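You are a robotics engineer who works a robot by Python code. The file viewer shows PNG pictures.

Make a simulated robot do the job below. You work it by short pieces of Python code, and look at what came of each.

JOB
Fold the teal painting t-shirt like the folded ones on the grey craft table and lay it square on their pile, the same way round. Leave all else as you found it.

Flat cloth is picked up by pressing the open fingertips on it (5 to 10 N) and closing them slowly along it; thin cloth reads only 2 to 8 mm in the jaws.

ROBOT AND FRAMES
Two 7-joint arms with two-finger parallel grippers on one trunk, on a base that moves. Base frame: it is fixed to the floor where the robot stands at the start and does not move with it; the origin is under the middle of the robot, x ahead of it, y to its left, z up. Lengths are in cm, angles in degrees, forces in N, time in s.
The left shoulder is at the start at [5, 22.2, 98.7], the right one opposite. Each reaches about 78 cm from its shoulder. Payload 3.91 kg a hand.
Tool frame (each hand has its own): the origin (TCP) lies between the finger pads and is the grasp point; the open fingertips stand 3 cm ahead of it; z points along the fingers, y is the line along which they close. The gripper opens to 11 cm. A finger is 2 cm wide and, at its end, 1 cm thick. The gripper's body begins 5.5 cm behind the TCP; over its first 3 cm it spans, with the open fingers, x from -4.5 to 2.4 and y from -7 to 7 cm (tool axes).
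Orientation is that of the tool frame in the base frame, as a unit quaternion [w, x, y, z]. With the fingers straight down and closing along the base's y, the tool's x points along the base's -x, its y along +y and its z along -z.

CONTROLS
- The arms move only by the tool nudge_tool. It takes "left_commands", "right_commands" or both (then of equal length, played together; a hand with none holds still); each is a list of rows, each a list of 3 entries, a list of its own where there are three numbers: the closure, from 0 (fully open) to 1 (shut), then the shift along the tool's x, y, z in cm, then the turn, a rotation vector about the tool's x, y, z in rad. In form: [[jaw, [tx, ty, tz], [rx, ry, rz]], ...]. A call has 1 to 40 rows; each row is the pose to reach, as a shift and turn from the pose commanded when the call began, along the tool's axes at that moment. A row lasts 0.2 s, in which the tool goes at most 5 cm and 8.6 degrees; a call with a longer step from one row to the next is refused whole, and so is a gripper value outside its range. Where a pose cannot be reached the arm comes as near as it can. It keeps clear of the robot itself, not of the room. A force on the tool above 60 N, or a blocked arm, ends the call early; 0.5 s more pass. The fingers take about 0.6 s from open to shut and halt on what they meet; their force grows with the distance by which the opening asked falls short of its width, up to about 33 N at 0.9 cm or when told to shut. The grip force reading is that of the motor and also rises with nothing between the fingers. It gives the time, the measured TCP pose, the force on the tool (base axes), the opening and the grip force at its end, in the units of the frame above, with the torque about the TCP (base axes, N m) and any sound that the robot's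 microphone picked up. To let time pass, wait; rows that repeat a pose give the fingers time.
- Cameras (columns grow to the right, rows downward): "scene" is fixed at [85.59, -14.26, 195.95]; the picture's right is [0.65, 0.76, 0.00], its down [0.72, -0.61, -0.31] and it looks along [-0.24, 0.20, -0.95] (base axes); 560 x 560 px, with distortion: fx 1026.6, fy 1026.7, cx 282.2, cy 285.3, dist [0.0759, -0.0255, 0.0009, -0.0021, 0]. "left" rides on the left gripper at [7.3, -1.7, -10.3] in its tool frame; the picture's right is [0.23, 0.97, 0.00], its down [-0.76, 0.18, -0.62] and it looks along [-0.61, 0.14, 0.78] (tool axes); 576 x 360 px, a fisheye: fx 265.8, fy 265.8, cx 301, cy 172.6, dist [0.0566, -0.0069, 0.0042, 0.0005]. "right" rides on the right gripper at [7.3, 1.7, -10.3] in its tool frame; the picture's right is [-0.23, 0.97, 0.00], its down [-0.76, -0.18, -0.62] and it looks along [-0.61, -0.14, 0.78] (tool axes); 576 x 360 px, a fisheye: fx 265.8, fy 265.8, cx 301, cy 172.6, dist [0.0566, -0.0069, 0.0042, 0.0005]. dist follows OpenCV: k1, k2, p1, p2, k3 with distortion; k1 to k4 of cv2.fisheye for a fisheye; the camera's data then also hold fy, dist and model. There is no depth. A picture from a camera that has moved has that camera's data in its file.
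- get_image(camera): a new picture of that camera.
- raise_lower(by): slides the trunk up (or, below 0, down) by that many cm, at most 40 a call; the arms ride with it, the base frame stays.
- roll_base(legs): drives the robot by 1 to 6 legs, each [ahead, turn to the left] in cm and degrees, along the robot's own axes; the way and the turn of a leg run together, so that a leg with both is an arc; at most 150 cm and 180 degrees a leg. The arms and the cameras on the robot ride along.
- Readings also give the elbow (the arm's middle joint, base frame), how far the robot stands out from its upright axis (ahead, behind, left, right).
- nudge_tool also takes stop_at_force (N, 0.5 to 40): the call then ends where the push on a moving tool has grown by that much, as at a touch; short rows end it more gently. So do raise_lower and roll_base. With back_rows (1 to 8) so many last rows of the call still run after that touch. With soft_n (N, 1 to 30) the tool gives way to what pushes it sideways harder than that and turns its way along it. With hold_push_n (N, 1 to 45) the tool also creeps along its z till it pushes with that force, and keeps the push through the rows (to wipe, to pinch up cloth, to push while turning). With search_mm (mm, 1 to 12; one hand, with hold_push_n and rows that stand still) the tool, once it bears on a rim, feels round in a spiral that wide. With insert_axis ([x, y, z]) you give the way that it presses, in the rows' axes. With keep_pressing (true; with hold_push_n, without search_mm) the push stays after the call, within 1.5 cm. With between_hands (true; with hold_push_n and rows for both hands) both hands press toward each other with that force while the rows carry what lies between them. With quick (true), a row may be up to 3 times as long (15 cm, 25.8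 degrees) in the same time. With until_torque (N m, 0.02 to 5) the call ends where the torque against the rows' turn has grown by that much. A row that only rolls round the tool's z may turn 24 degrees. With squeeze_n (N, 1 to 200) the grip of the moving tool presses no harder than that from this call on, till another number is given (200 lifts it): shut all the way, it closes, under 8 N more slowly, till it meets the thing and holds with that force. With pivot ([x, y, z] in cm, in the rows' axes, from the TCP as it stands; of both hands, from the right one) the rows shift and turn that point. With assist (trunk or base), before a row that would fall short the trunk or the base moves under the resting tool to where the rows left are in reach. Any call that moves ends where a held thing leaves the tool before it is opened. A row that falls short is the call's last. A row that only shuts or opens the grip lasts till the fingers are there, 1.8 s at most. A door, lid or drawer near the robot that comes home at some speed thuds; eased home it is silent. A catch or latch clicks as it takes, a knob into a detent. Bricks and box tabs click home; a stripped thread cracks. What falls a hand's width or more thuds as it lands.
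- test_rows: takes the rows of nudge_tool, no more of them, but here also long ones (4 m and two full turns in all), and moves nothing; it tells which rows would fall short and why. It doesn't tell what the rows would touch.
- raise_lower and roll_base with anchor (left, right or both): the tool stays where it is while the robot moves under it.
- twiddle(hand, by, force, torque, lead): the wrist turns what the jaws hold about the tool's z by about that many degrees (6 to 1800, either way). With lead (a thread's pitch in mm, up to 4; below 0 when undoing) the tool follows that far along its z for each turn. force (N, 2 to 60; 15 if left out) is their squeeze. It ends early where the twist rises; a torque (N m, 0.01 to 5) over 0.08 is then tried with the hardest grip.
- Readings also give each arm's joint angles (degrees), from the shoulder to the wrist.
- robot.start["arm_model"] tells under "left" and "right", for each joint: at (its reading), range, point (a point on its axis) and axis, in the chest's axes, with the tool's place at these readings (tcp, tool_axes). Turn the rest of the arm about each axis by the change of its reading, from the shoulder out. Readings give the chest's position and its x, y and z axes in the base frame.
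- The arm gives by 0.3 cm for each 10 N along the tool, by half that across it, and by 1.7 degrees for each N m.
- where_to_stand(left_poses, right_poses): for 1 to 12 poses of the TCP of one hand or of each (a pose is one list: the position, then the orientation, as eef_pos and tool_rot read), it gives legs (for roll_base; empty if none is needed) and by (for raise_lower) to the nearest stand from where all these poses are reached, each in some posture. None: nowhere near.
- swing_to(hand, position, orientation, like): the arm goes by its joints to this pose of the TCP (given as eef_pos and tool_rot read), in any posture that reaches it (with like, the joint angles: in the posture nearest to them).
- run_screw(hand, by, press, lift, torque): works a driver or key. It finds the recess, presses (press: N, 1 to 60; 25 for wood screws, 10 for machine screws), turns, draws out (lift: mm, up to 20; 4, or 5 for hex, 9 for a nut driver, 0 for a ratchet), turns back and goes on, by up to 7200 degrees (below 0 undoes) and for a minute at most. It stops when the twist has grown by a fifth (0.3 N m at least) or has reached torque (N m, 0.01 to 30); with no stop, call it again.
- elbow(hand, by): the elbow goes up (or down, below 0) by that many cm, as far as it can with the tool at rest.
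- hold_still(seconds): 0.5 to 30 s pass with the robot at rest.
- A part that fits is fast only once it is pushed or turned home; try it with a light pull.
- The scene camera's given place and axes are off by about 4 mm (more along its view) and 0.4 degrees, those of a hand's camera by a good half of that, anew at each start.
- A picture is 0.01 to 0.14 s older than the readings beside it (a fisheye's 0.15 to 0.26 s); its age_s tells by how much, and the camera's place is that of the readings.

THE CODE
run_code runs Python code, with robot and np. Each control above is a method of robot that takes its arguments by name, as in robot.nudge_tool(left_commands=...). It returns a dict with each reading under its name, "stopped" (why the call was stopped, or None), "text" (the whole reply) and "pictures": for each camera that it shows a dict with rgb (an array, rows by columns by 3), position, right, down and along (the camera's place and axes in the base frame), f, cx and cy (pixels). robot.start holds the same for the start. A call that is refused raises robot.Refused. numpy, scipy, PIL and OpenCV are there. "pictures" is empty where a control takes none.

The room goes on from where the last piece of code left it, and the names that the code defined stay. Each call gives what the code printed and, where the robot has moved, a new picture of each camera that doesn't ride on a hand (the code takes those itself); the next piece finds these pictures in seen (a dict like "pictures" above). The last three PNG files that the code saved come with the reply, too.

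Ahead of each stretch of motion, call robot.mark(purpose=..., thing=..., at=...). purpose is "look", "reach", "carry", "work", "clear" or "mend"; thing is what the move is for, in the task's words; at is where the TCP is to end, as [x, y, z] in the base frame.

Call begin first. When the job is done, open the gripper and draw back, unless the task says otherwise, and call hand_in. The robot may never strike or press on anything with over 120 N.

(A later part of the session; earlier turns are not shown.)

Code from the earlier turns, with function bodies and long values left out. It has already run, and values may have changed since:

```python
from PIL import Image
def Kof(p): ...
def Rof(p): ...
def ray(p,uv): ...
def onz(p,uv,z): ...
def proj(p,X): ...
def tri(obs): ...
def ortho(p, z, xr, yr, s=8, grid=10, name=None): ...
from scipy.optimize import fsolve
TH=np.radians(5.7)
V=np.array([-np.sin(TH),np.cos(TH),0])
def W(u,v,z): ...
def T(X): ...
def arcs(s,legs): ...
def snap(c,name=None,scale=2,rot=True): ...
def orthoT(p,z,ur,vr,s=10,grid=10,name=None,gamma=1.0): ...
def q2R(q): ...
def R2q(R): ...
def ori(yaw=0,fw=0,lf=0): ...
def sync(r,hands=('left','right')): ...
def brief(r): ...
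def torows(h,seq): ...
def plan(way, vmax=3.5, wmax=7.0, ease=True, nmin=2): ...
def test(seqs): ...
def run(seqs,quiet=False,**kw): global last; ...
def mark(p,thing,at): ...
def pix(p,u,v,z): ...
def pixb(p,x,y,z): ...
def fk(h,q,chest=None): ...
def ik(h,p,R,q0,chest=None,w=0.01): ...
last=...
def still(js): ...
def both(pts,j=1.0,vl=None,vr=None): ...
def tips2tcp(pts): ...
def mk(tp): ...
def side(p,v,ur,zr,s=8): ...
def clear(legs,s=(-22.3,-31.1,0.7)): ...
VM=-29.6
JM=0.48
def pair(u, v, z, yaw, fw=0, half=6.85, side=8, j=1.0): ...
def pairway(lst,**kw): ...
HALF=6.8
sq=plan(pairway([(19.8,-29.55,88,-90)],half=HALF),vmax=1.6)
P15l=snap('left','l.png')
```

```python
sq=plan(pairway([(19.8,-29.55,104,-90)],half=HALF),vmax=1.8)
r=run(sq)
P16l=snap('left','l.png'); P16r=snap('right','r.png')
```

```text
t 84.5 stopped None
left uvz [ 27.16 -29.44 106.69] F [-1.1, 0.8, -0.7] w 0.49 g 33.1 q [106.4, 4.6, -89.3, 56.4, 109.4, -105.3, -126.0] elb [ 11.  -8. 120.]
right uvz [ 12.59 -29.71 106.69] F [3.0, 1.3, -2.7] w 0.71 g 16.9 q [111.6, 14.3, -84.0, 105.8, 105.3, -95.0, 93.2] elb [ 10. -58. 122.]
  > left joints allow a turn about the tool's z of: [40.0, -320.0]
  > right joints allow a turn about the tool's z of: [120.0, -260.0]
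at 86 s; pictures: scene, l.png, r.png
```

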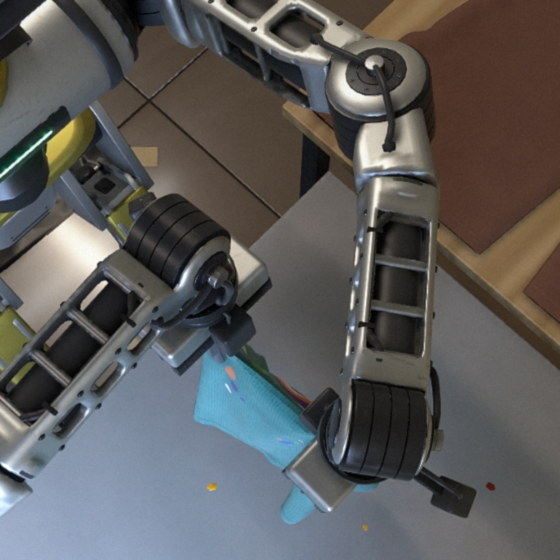

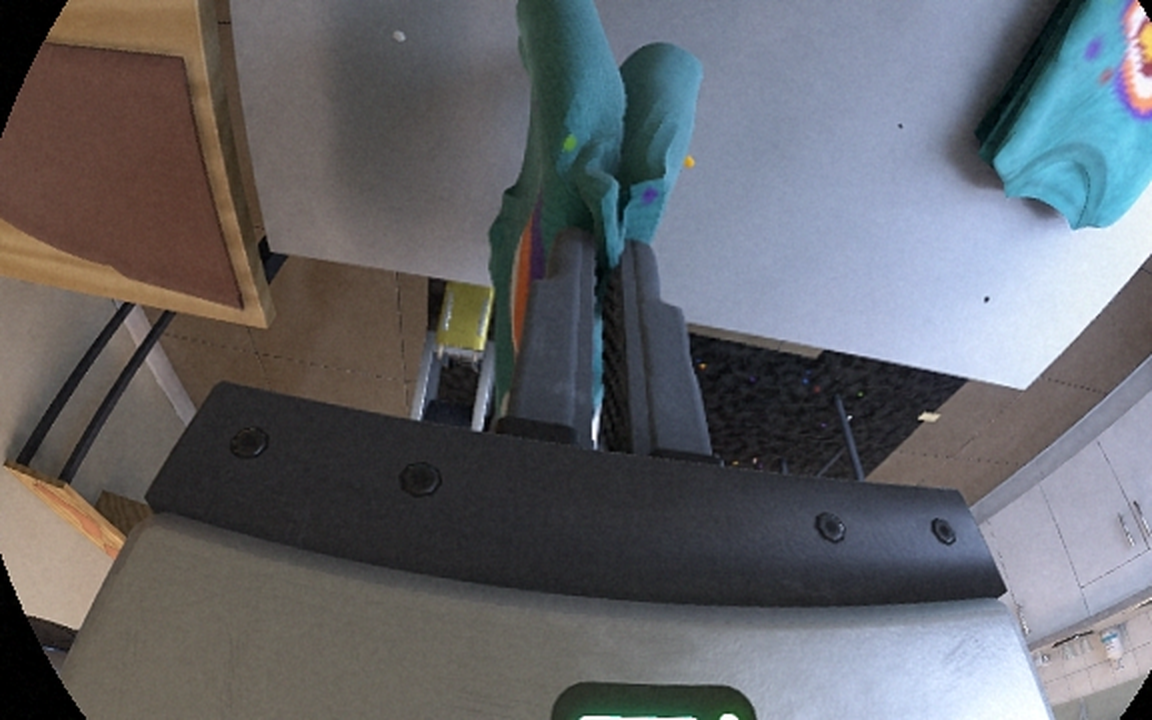

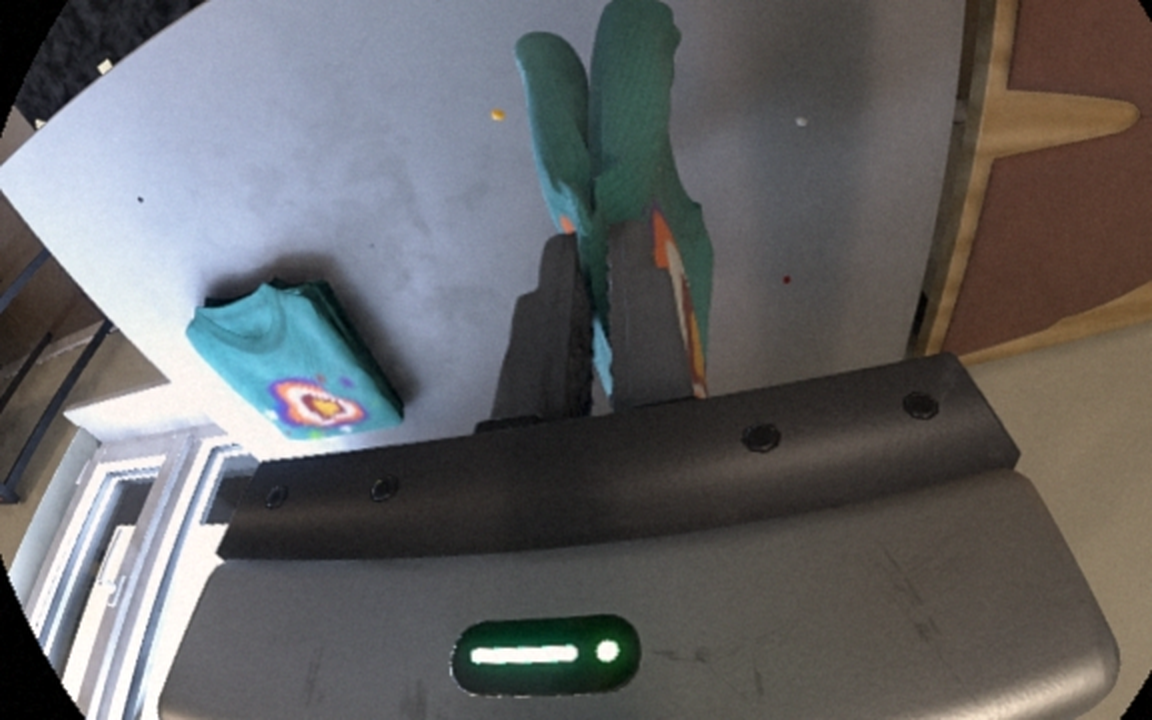

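```python
orthoT(P16l,0,(-160,20),(-190,60),s=5,grid=20,gamma=0.5,name='f.png')
Image.fromarray(P16l['rgb'][150:260,330:500]).resize((1190,770),Image.BICUBIC).point(lambda x:255*(x/255)**0.5).save('c1.png')
print(T(onz(P16l,[(419,199),(392,232)],0)).round(0))
```

```text
[[ -89. -142.    0.]
 [-136. -144.    0.]]
at 86 s; pictures: f.png, c1.png
```

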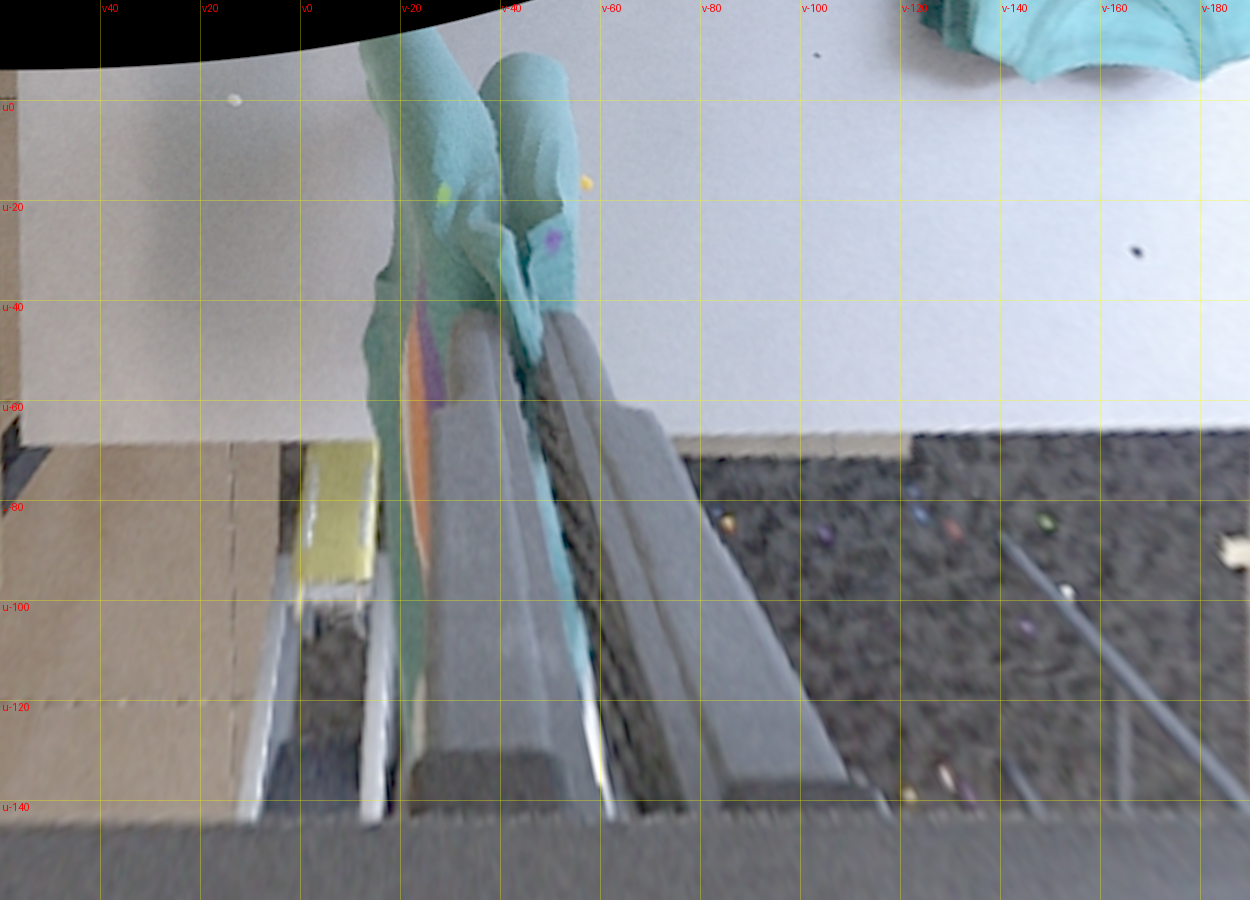

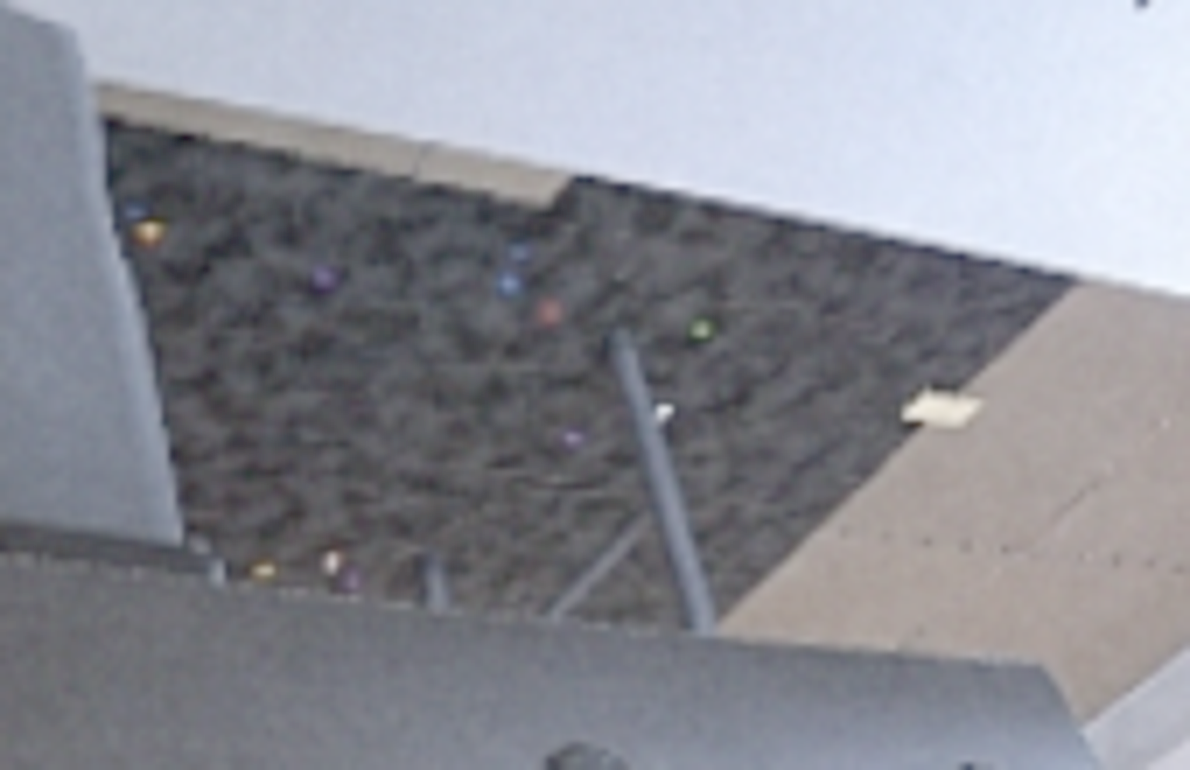

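```python
sync(last)
sq=plan(pairway([(17,-30.3,105,-50),(12.5,-31,105,0)],half=HALF),vmax=2.0,wmax=5)
r=robot.test_rows(**{h+'_commands':torows(h,s) for h,s in sq.items()}); print(r['text'])
assert 'every row is in reach' in r['text']
mark('carry','teal painting t-shirt',W(46,-64,85))
r=run(sq); print(r['stands out'])
cx=np.array(r['chest axes'][0]); s0=(*T(r['chest position'])[:2],np.degrees(np.arctan2(cx[1],cx[0])-TH)); print(s0)
def mkl(q): return [[-q[0],-30.],[0,-47.],[q[1],0],[19.,77-s0[2]]]
q=fsolve(lambda q:arcs(s0,mkl(q))[:2]-[-15,-68],[16,32]); legs=[[float(a),float(b)] for a,b in mkl(q)]
s=s0
for l in legs: print(l,clear([l],s)); s=arcs(s,[l])
P17l=snap('left','l.png'); P17r=snap('right','r.png')
```

```text
every row is in reach
t 90.7 stopped None
left uvz [ 12.46 -23.78 107.96] F [1.9, 1.7, 1.3] w 0.48 g 32.7 q [120.0, 34.3, -92.9, 112.3, 120.1, -86.0, -12.4] elb [  5.   6. 124.]
right uvz [ 12.45 -38.21 108.  ] F [3.6, 2.8, 1.5] w 0.7 g 15.7 q [99.3, 32.3, -68.8, 112.9, 109.1, -102.5, -3.9] elb [  9. -67. 116.]
  > left joints allow a turn about the tool's z of: [170.0, -220.0]
  > right joints allow a turn about the tool's z of: [220.0, -170.0]
[40.0, 29.0, 43.0, 43.0]
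(np.float64(-22.299004287758493), np.float64(-31.099035479810766), np.float64(0.46555633006475794))
[-14.212641846443026, -30.0] (array([ 6. , 13.3, 16.8]), array([-35.9, -27.6, -29.5]))
[0.0, -47.0] (array([ 9.9, 17.5, 16.7]), array([-35.9, -27.6, -76.5]))
[30.349777887976785, 0.0] (array([12.8, 10.7, 16.8]), array([-28.8, -57.1, -76.5]))
[19.0, 76.53444366993524] (array([ 3.1,  6. , 29.3]), array([-15., -68.,   0.]))
at 91 s; pictures: scene, l.png, r.png
```

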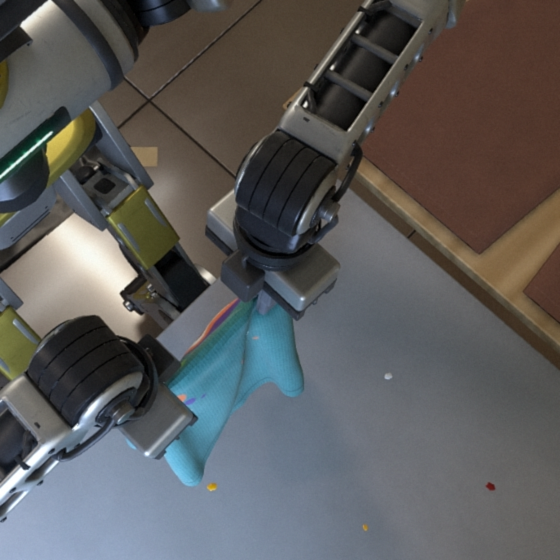

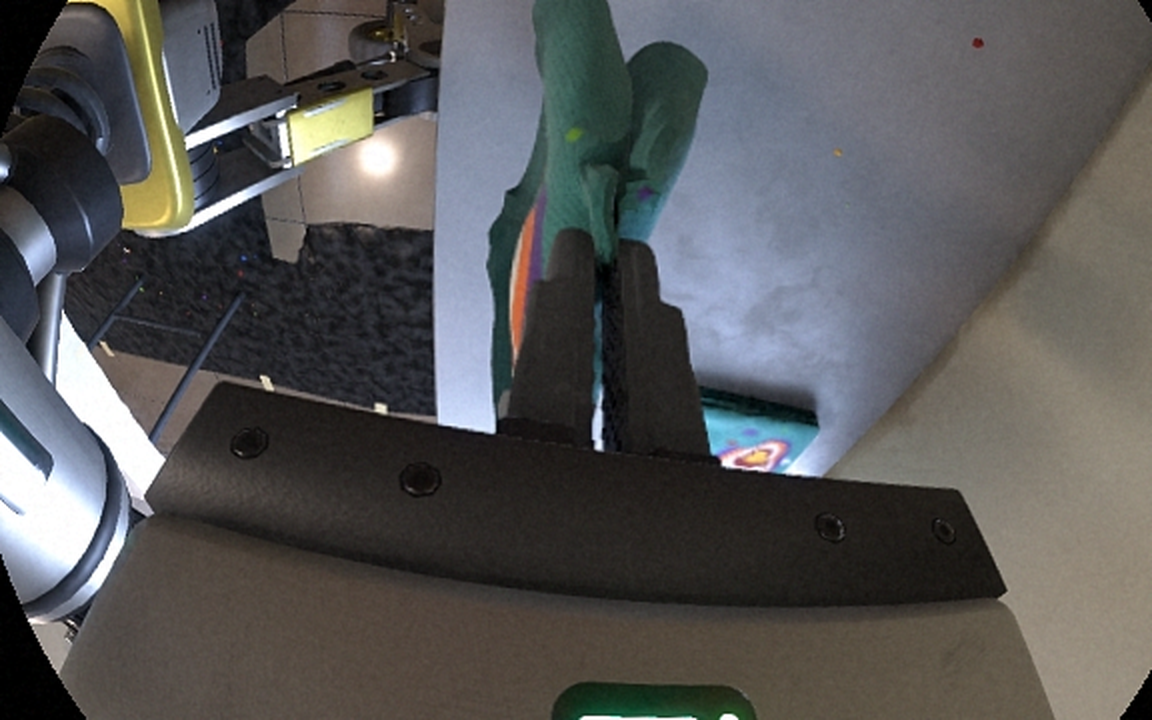

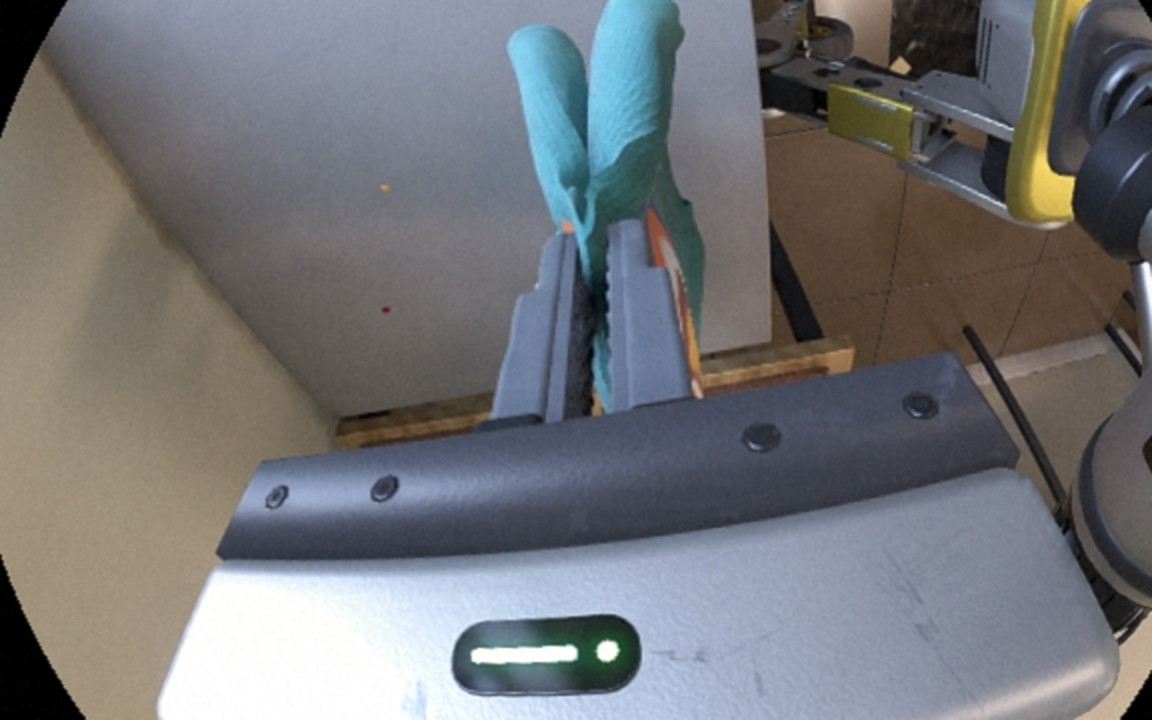

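```python
def onv(p,uv,v):
    d=ray(p,uv); o=np.array(p['position']); t=(v-T(o)[1])/(d@V); return T(o+d*t[:,None])
for v in (-44,-48,-52): print(v,'hip',onv(P17l,[(95,110)],v).round(1),'cover top',onv(P17l,[(146,82)],v).round(1),'cover low',onv(P17l,[(186,68)],v).round(1))
for v in (-18,-14,-10): print(v,'hip',onv(P17r,[(505,105)],v).round(1),'cover top',onv(P17r,[(455,80)],v).round(1),'cover low',onv(P17r,[(415,63)],v).round(1))
print(T(onz(P17l,[(121,147),(70,138)],0)).round(0))
# hem corners of the hanging package
P17s=seen['scene']
print(T(tri([(P17s,(294,394)),(P17l,(335,25))])[0]).round(1),T(tri([(P17s,(192,483)),(P17r,(268,16))])[0]).round(1))
```

```text
-44 hip [[-22.9 -44.   82.5]] cover top [[-17.6 -44.   70.9]] cover low [[-11.7 -44.   62.4]]
-48 hip [[-27.5 -48.   77.8]] cover top [[-21.6 -48.   64.5]] cover low [[-14.8 -48.   54.9]]
-52 hip [[-32.1 -52.   73. ]] cover top [[-25.5 -52.   58.1]] cover low [[-17.8 -52.   47.3]]
-18 hip [[-22.9 -18.   81.4]] cover top [[-17.4 -18.   70.5]] cover low [[-12.1 -18.   60.4]]
-14 hip [[-27.6 -14.   76.4]] cover top [[-21.3 -14.   64.1]] cover low [[-15.2 -14.   52.6]]
-10 hip [[-32.3 -10.   71.4]] cover top [[-25.2 -10.   57.6]] cover low [[-18.4 -10.   44.7]]
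[[ -90. -142.    0.]
 [-137. -143.    0.]]
[ 16.8 -24.4  77.2] [ 15.9 -39.6  80.5]
at 91 s; pictures: none, as the robot has not moved
```

```python
q=fsolve(lambda q:arcs(s0,mkl(q))[:2]-[-15,-67],[16,32]); legs=[[float(a),float(b)] for a,b in mkl(q)]; print(legs)
mark('carry','teal painting t-shirt',W(20,-60,108))
last=robot.roll_base(legs=legs); sync(last); brief(last)
cx=np.array(last['chest axes'][0]); print(T(last['chest position']),np.degrees(np.arctan2(cx[1],cx[0])-TH))
P18l=snap('left','l.png'); P18r=snap('right','r.png')
```

```text
[[-13.945873799030972, -30.0], [0.0, -47.0], [29.253453535348736, 0.0], [19.0, 76.53444366993524]]
t 100.3 stopped None
left uvz [ 19.46 -63.28 108.02] F [-1.6, 1.6, -1.5] w 0.44 g 33.5 q [119.9, 34.3, -92.7, 112.0, 120.1, -86.2, -12.2] elb [ 14. -33. 124.]
right uvz [ 18.35 -77.64 108.07] F [1.7, 2.1, 2.1] w 0.68 g 14.8 q [99.3, 32.2, -68.7, 112.8, 109.1, -102.6, -4.0] elb [  12. -106.  116.]
[-15.8095189  -67.97590464 111.21      ] -3.8204328298651062
at 101 s; pictures: scene, l.png, r.png
```

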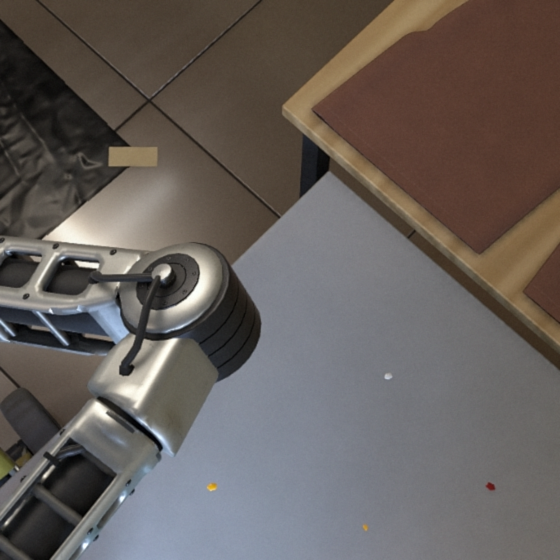

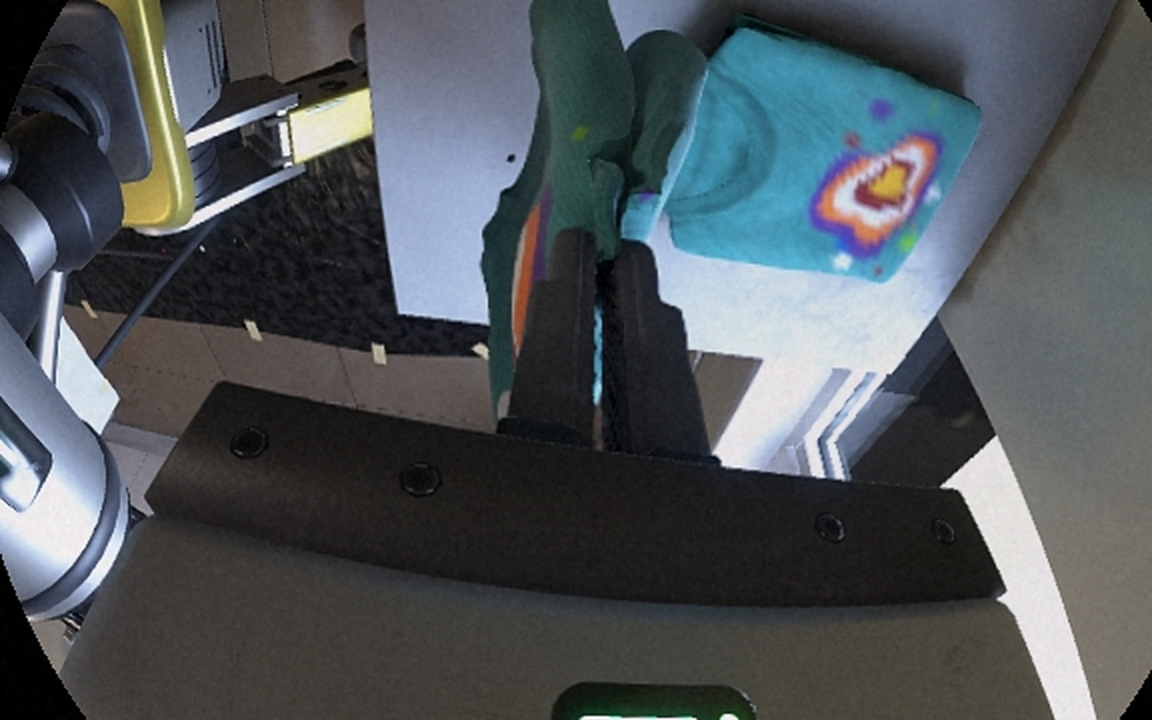

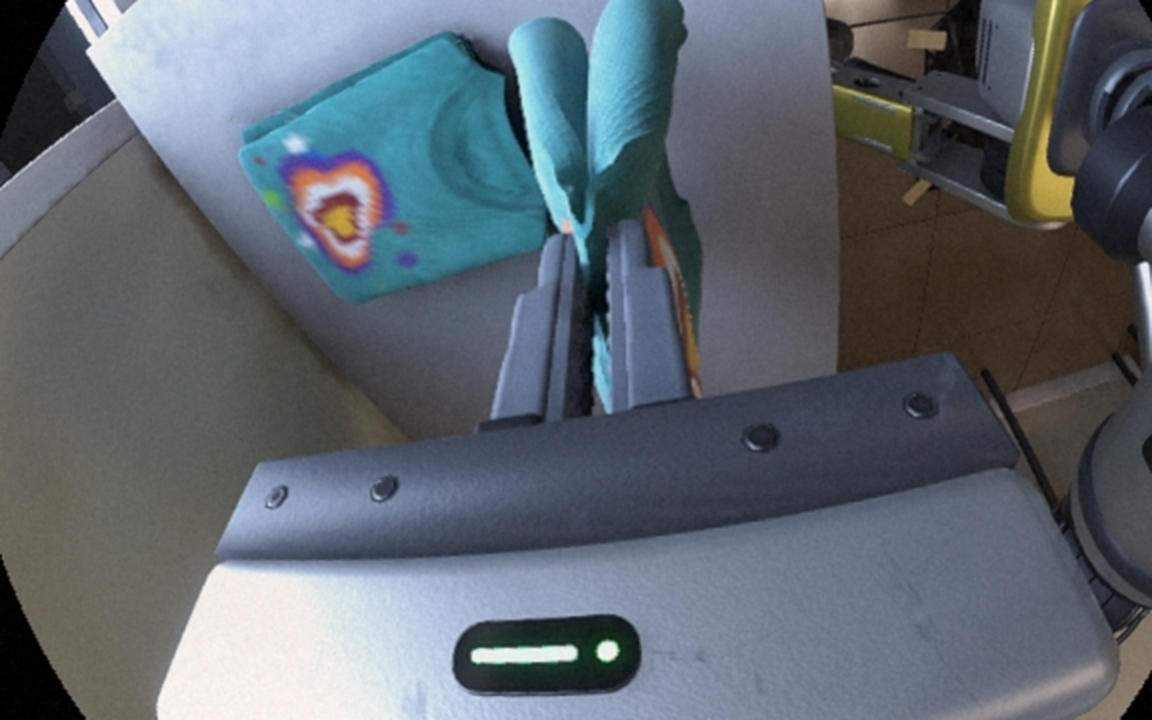

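```python
for nm,a,b in (('purple',(441,54.5),(204,130.5)),('yellow',(444,92),(170,109)),('white',(421,130.5),(147.5,72)),('green',(454,120.5),(136,100))):
    X,e=tri([(P18l,a),(P18r,b)]); print(nm,T(X).round(2),e)
a=orthoT(P18l,80.0,(15,55),(-90,-50),s=18,grid=5); b=orthoT(P18r,80.0,(15,55),(-90,-50),s=18,grid=5)
I=Image.new('RGB',(1440,720)); I.paste(a,(0,0)); I.paste(b,(720,0)); I.save('o.png')
I=Image.new('RGB',(1500,700))
for i,p in enumerate((P15l,P17l,P18l)): I.paste(Image.fromarray(p['rgb'][20:160,255:355]).resize((500,700),Image.BICUBIC).point(lambda x:255*(x/255)**0.55),(500*i,0))
I.save('c1.png')
for f in (0,4,8,12):
    w=pairway([(24,-70.9,103,0,0),(46,-70.9,82.8,0,f)],half=HALF)
    r=robot.test_rows(**{h+'_commands':torows(h,w[h]) for h in w}); print(f,r['text'])
```

```text
purple [ 40.26 -64.02  79.02] [0.09, 0.09]
yellow [ 44.14 -70.25  78.48] [0.12, 0.12]
white [ 42.91 -78.3   79.55] [0.09, 0.09]
green [ 48.54 -74.79  79.27] [0.09, 0.09]
0 right hand would fall short: row 2 (row 2: the arm is stretched; short by 1.0 cm and 0.0 degrees; no clear posture reaches the last pose from here; it does with the base 10.0 cm ahead and 0.0 to the left; it does with the tool turned by [3.0, -30.0, -4.0] degrees about the base axes; with assist the robot looks for a place from which the rows are in reach)
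4 every row is in reach
8 every row is in reach
12 every row is in reach
at 101 s; pictures: scene, o.png, c1.png
```

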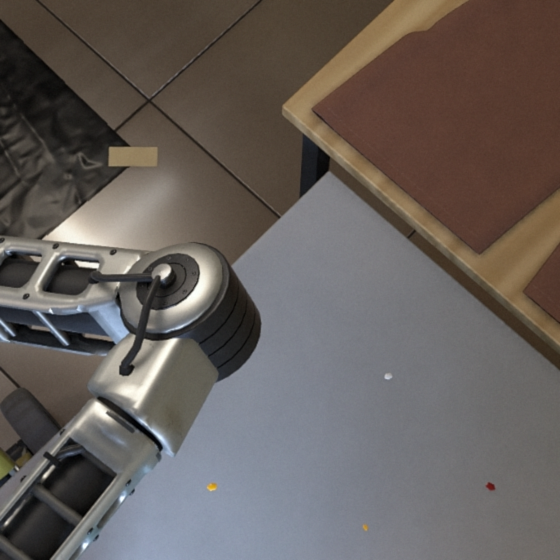

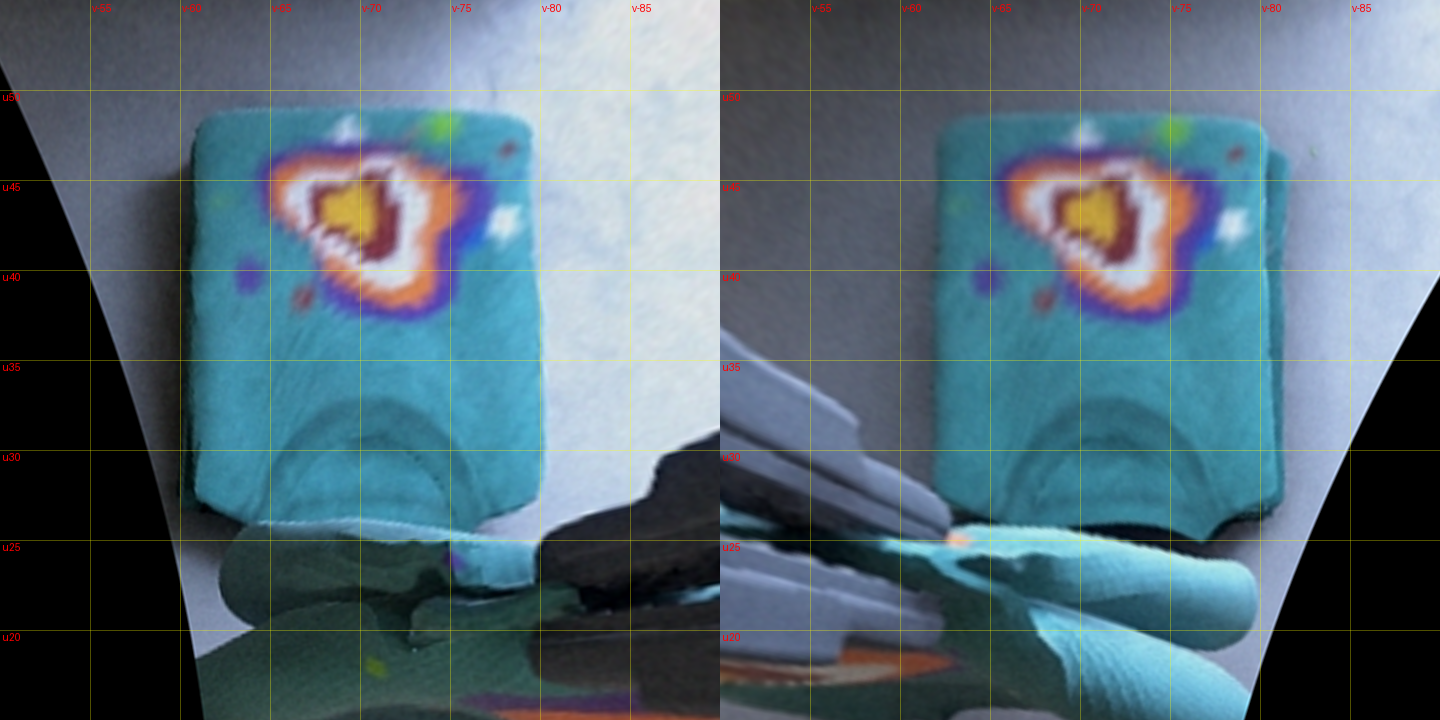

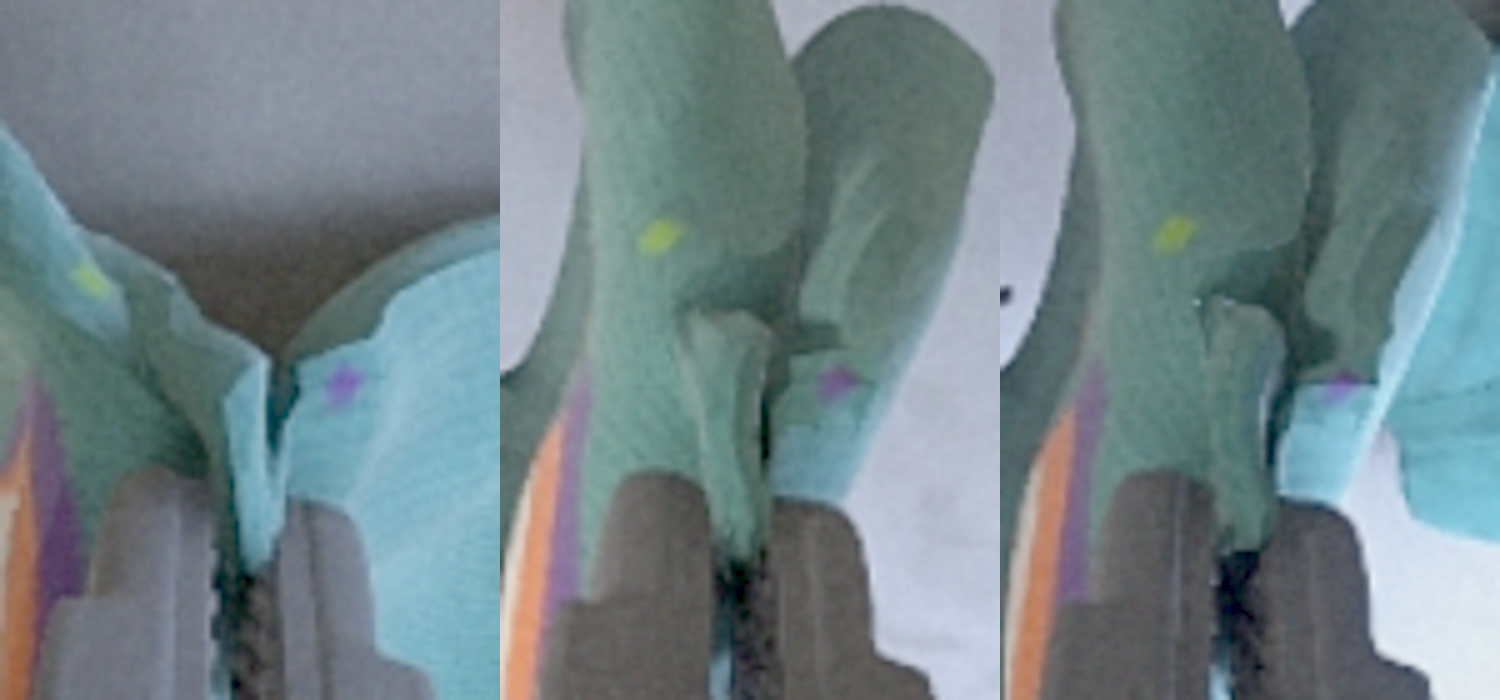

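```python
VP=-70.9
sq=plan(pairway([(19.8,VP,101.2,0,0),(26.5,VP,99.6,0,0),(36,VP,92.3,0,0),(44.3,VP,84.2,0,2)],half=HALF),vmax=1.6)
r=robot.test_rows(**{h+'_commands':torows(h,s) for h,s in sq.items()}); print(len(sq['left']),r['text'])
assert 'every row is in reach' in r['text']
mark('carry','teal painting t-shirt',W(46,VP+7,85.5))
r=run(sq)
P19l=snap('left','l.png'); P19r=snap('right','r.png')
a=orthoT(P19l,81.5,(15,55),(-90,-50),s=18,grid=5); b=orthoT(P19r,81.5,(15,55),(-90,-50),s=18,grid=5)
I=Image.new('RGB',(1440,720)); I.paste(a,(0,0)); I.paste(b,(720,0)); I.save('o.png')
```

```text
24 every row is in reach
t 106.7 stopped None
left uvz [ 44.18 -63.64  87.19] F [1.2, 1.6, 1.2] w 0.44 g 33.5 q [89.9, 11.3, -103.3, 48.4, 103.8, -73.2, -51.0] elb [ 20. -44. 111.]
right uvz [ 44.22 -78.18  87.17] F [2.0, 0.2, -1.2] w 0.68 g 15.8 q [81.6, 4.0, -80.5, 36.3, 84.0, -83.0, -62.4] elb [ 17. -93. 107.]
  > left joints allow a turn about the tool's z of: [120.0, -230.0]
  > right joints allow a turn about the tool's z of: [230.0, -110.0]
at 107 s; pictures: scene, l.png, r.png, o.png
```

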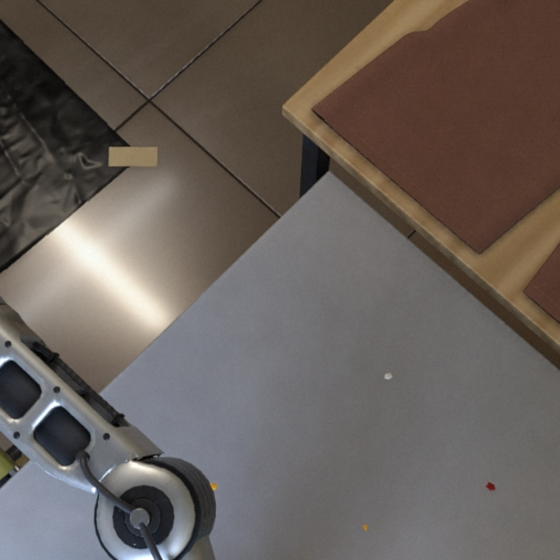

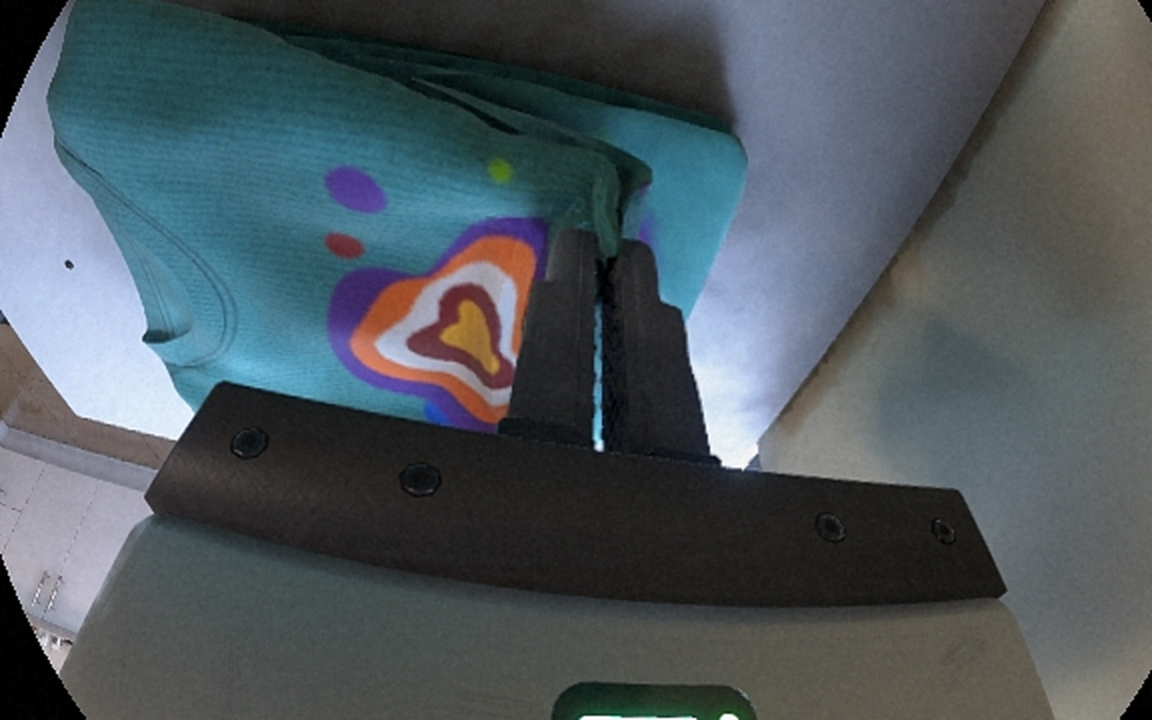

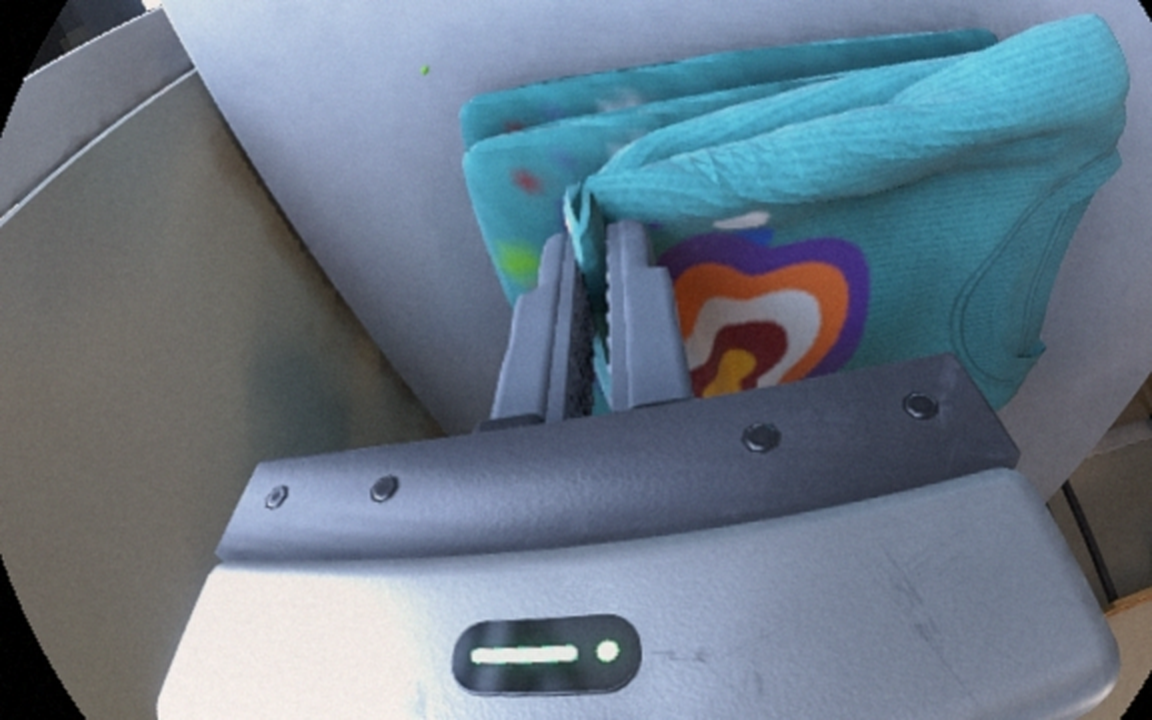

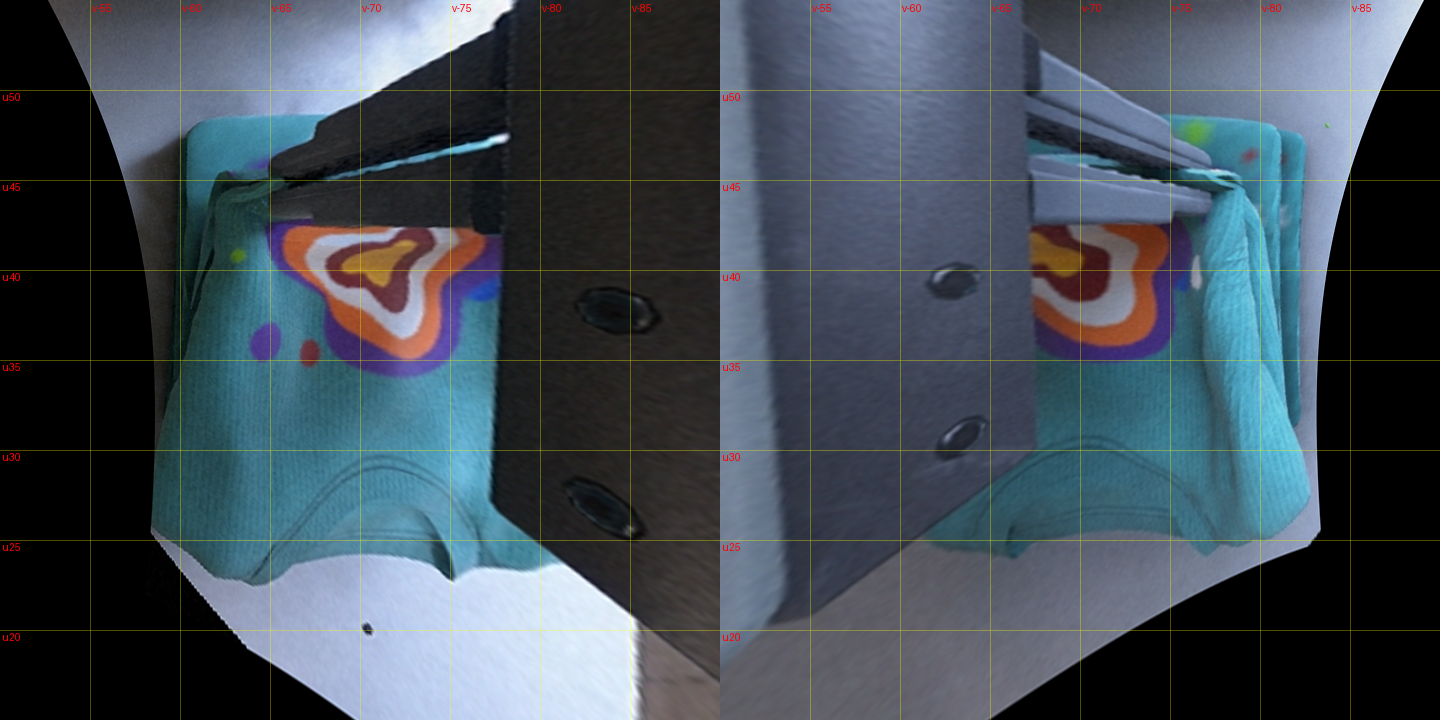

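```python
import time,os,importlib
print(os.cpu_count())
for nm,a,b in (('collar tip R',(72,170),(559,79)),('collar tip L',(27,70),(523,175)),('rib bottom',(118,152),(476,152))):
    X,e=tri([(P19l,a),(P19r,b)]); print(nm,T(X).round(2),e)
print(T(P19l['position']),T(P19r['position']))
for z in (80,82,84):
    print(z,'R',T(onz(P19r,[(547,7),(564,38),(500,23),(440,33),(340,56)],z))[:,:2].round(1).tolist())
    print(z,'L',T(onz(P19l,[(24,48),(36,0),(100,5),(200,40),(300,76)],z))[:,:2].round(1).tolist())
Image.fromarray(P19r['rgb'][0:140,220:576]).resize((1424,560),Image.BICUBIC).save('c1.png')
Image.fromarray(P19l['rgb'][0:140,10:380]).resize((1480,560),Image.BICUBIC).point(lambda x:255*(x/255)**0.6).save('c2.png')
```

```text
2
collar tip R [ 22.2  -76.21  80.3 ] [0.48, 0.48]
collar tip L [ 21.89 -64.2   80.43] [0.38, 0.38]
rib bottom [ 30.53 -70.72  81.74] [0.39, 0.39]
[ 42.04349155 -54.81678683  96.38      ] [ 42.14393979 -86.83507551  96.23      ]
80 R [[26.0, -82.3], [23.5, -80.0], [30.0, -81.1], [34.6, -80.6], [41.3, -80.0]]
80 L [[21.2, -62.6], [24.0, -58.7], [29.9, -59.3], [37.1, -61.3], [43.9, -62.7]]
82 R [[28.0, -82.9], [25.8, -80.8], [31.5, -81.8], [35.5, -81.4], [41.4, -80.8]]
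82 L [[23.8, -61.6], [26.2, -58.3], [31.4, -58.8], [37.7, -60.5], [43.7, -61.7]]
84 R [[30.0, -83.4], [28.1, -81.7], [33.0, -82.5], [36.5, -82.2], [41.5, -81.7]]
84 L [[26.3, -60.7], [28.4, -57.8], [32.9, -58.2], [38.3, -59.7], [43.5, -60.8]]
at 107 s; pictures: c1.png, c2.png
```

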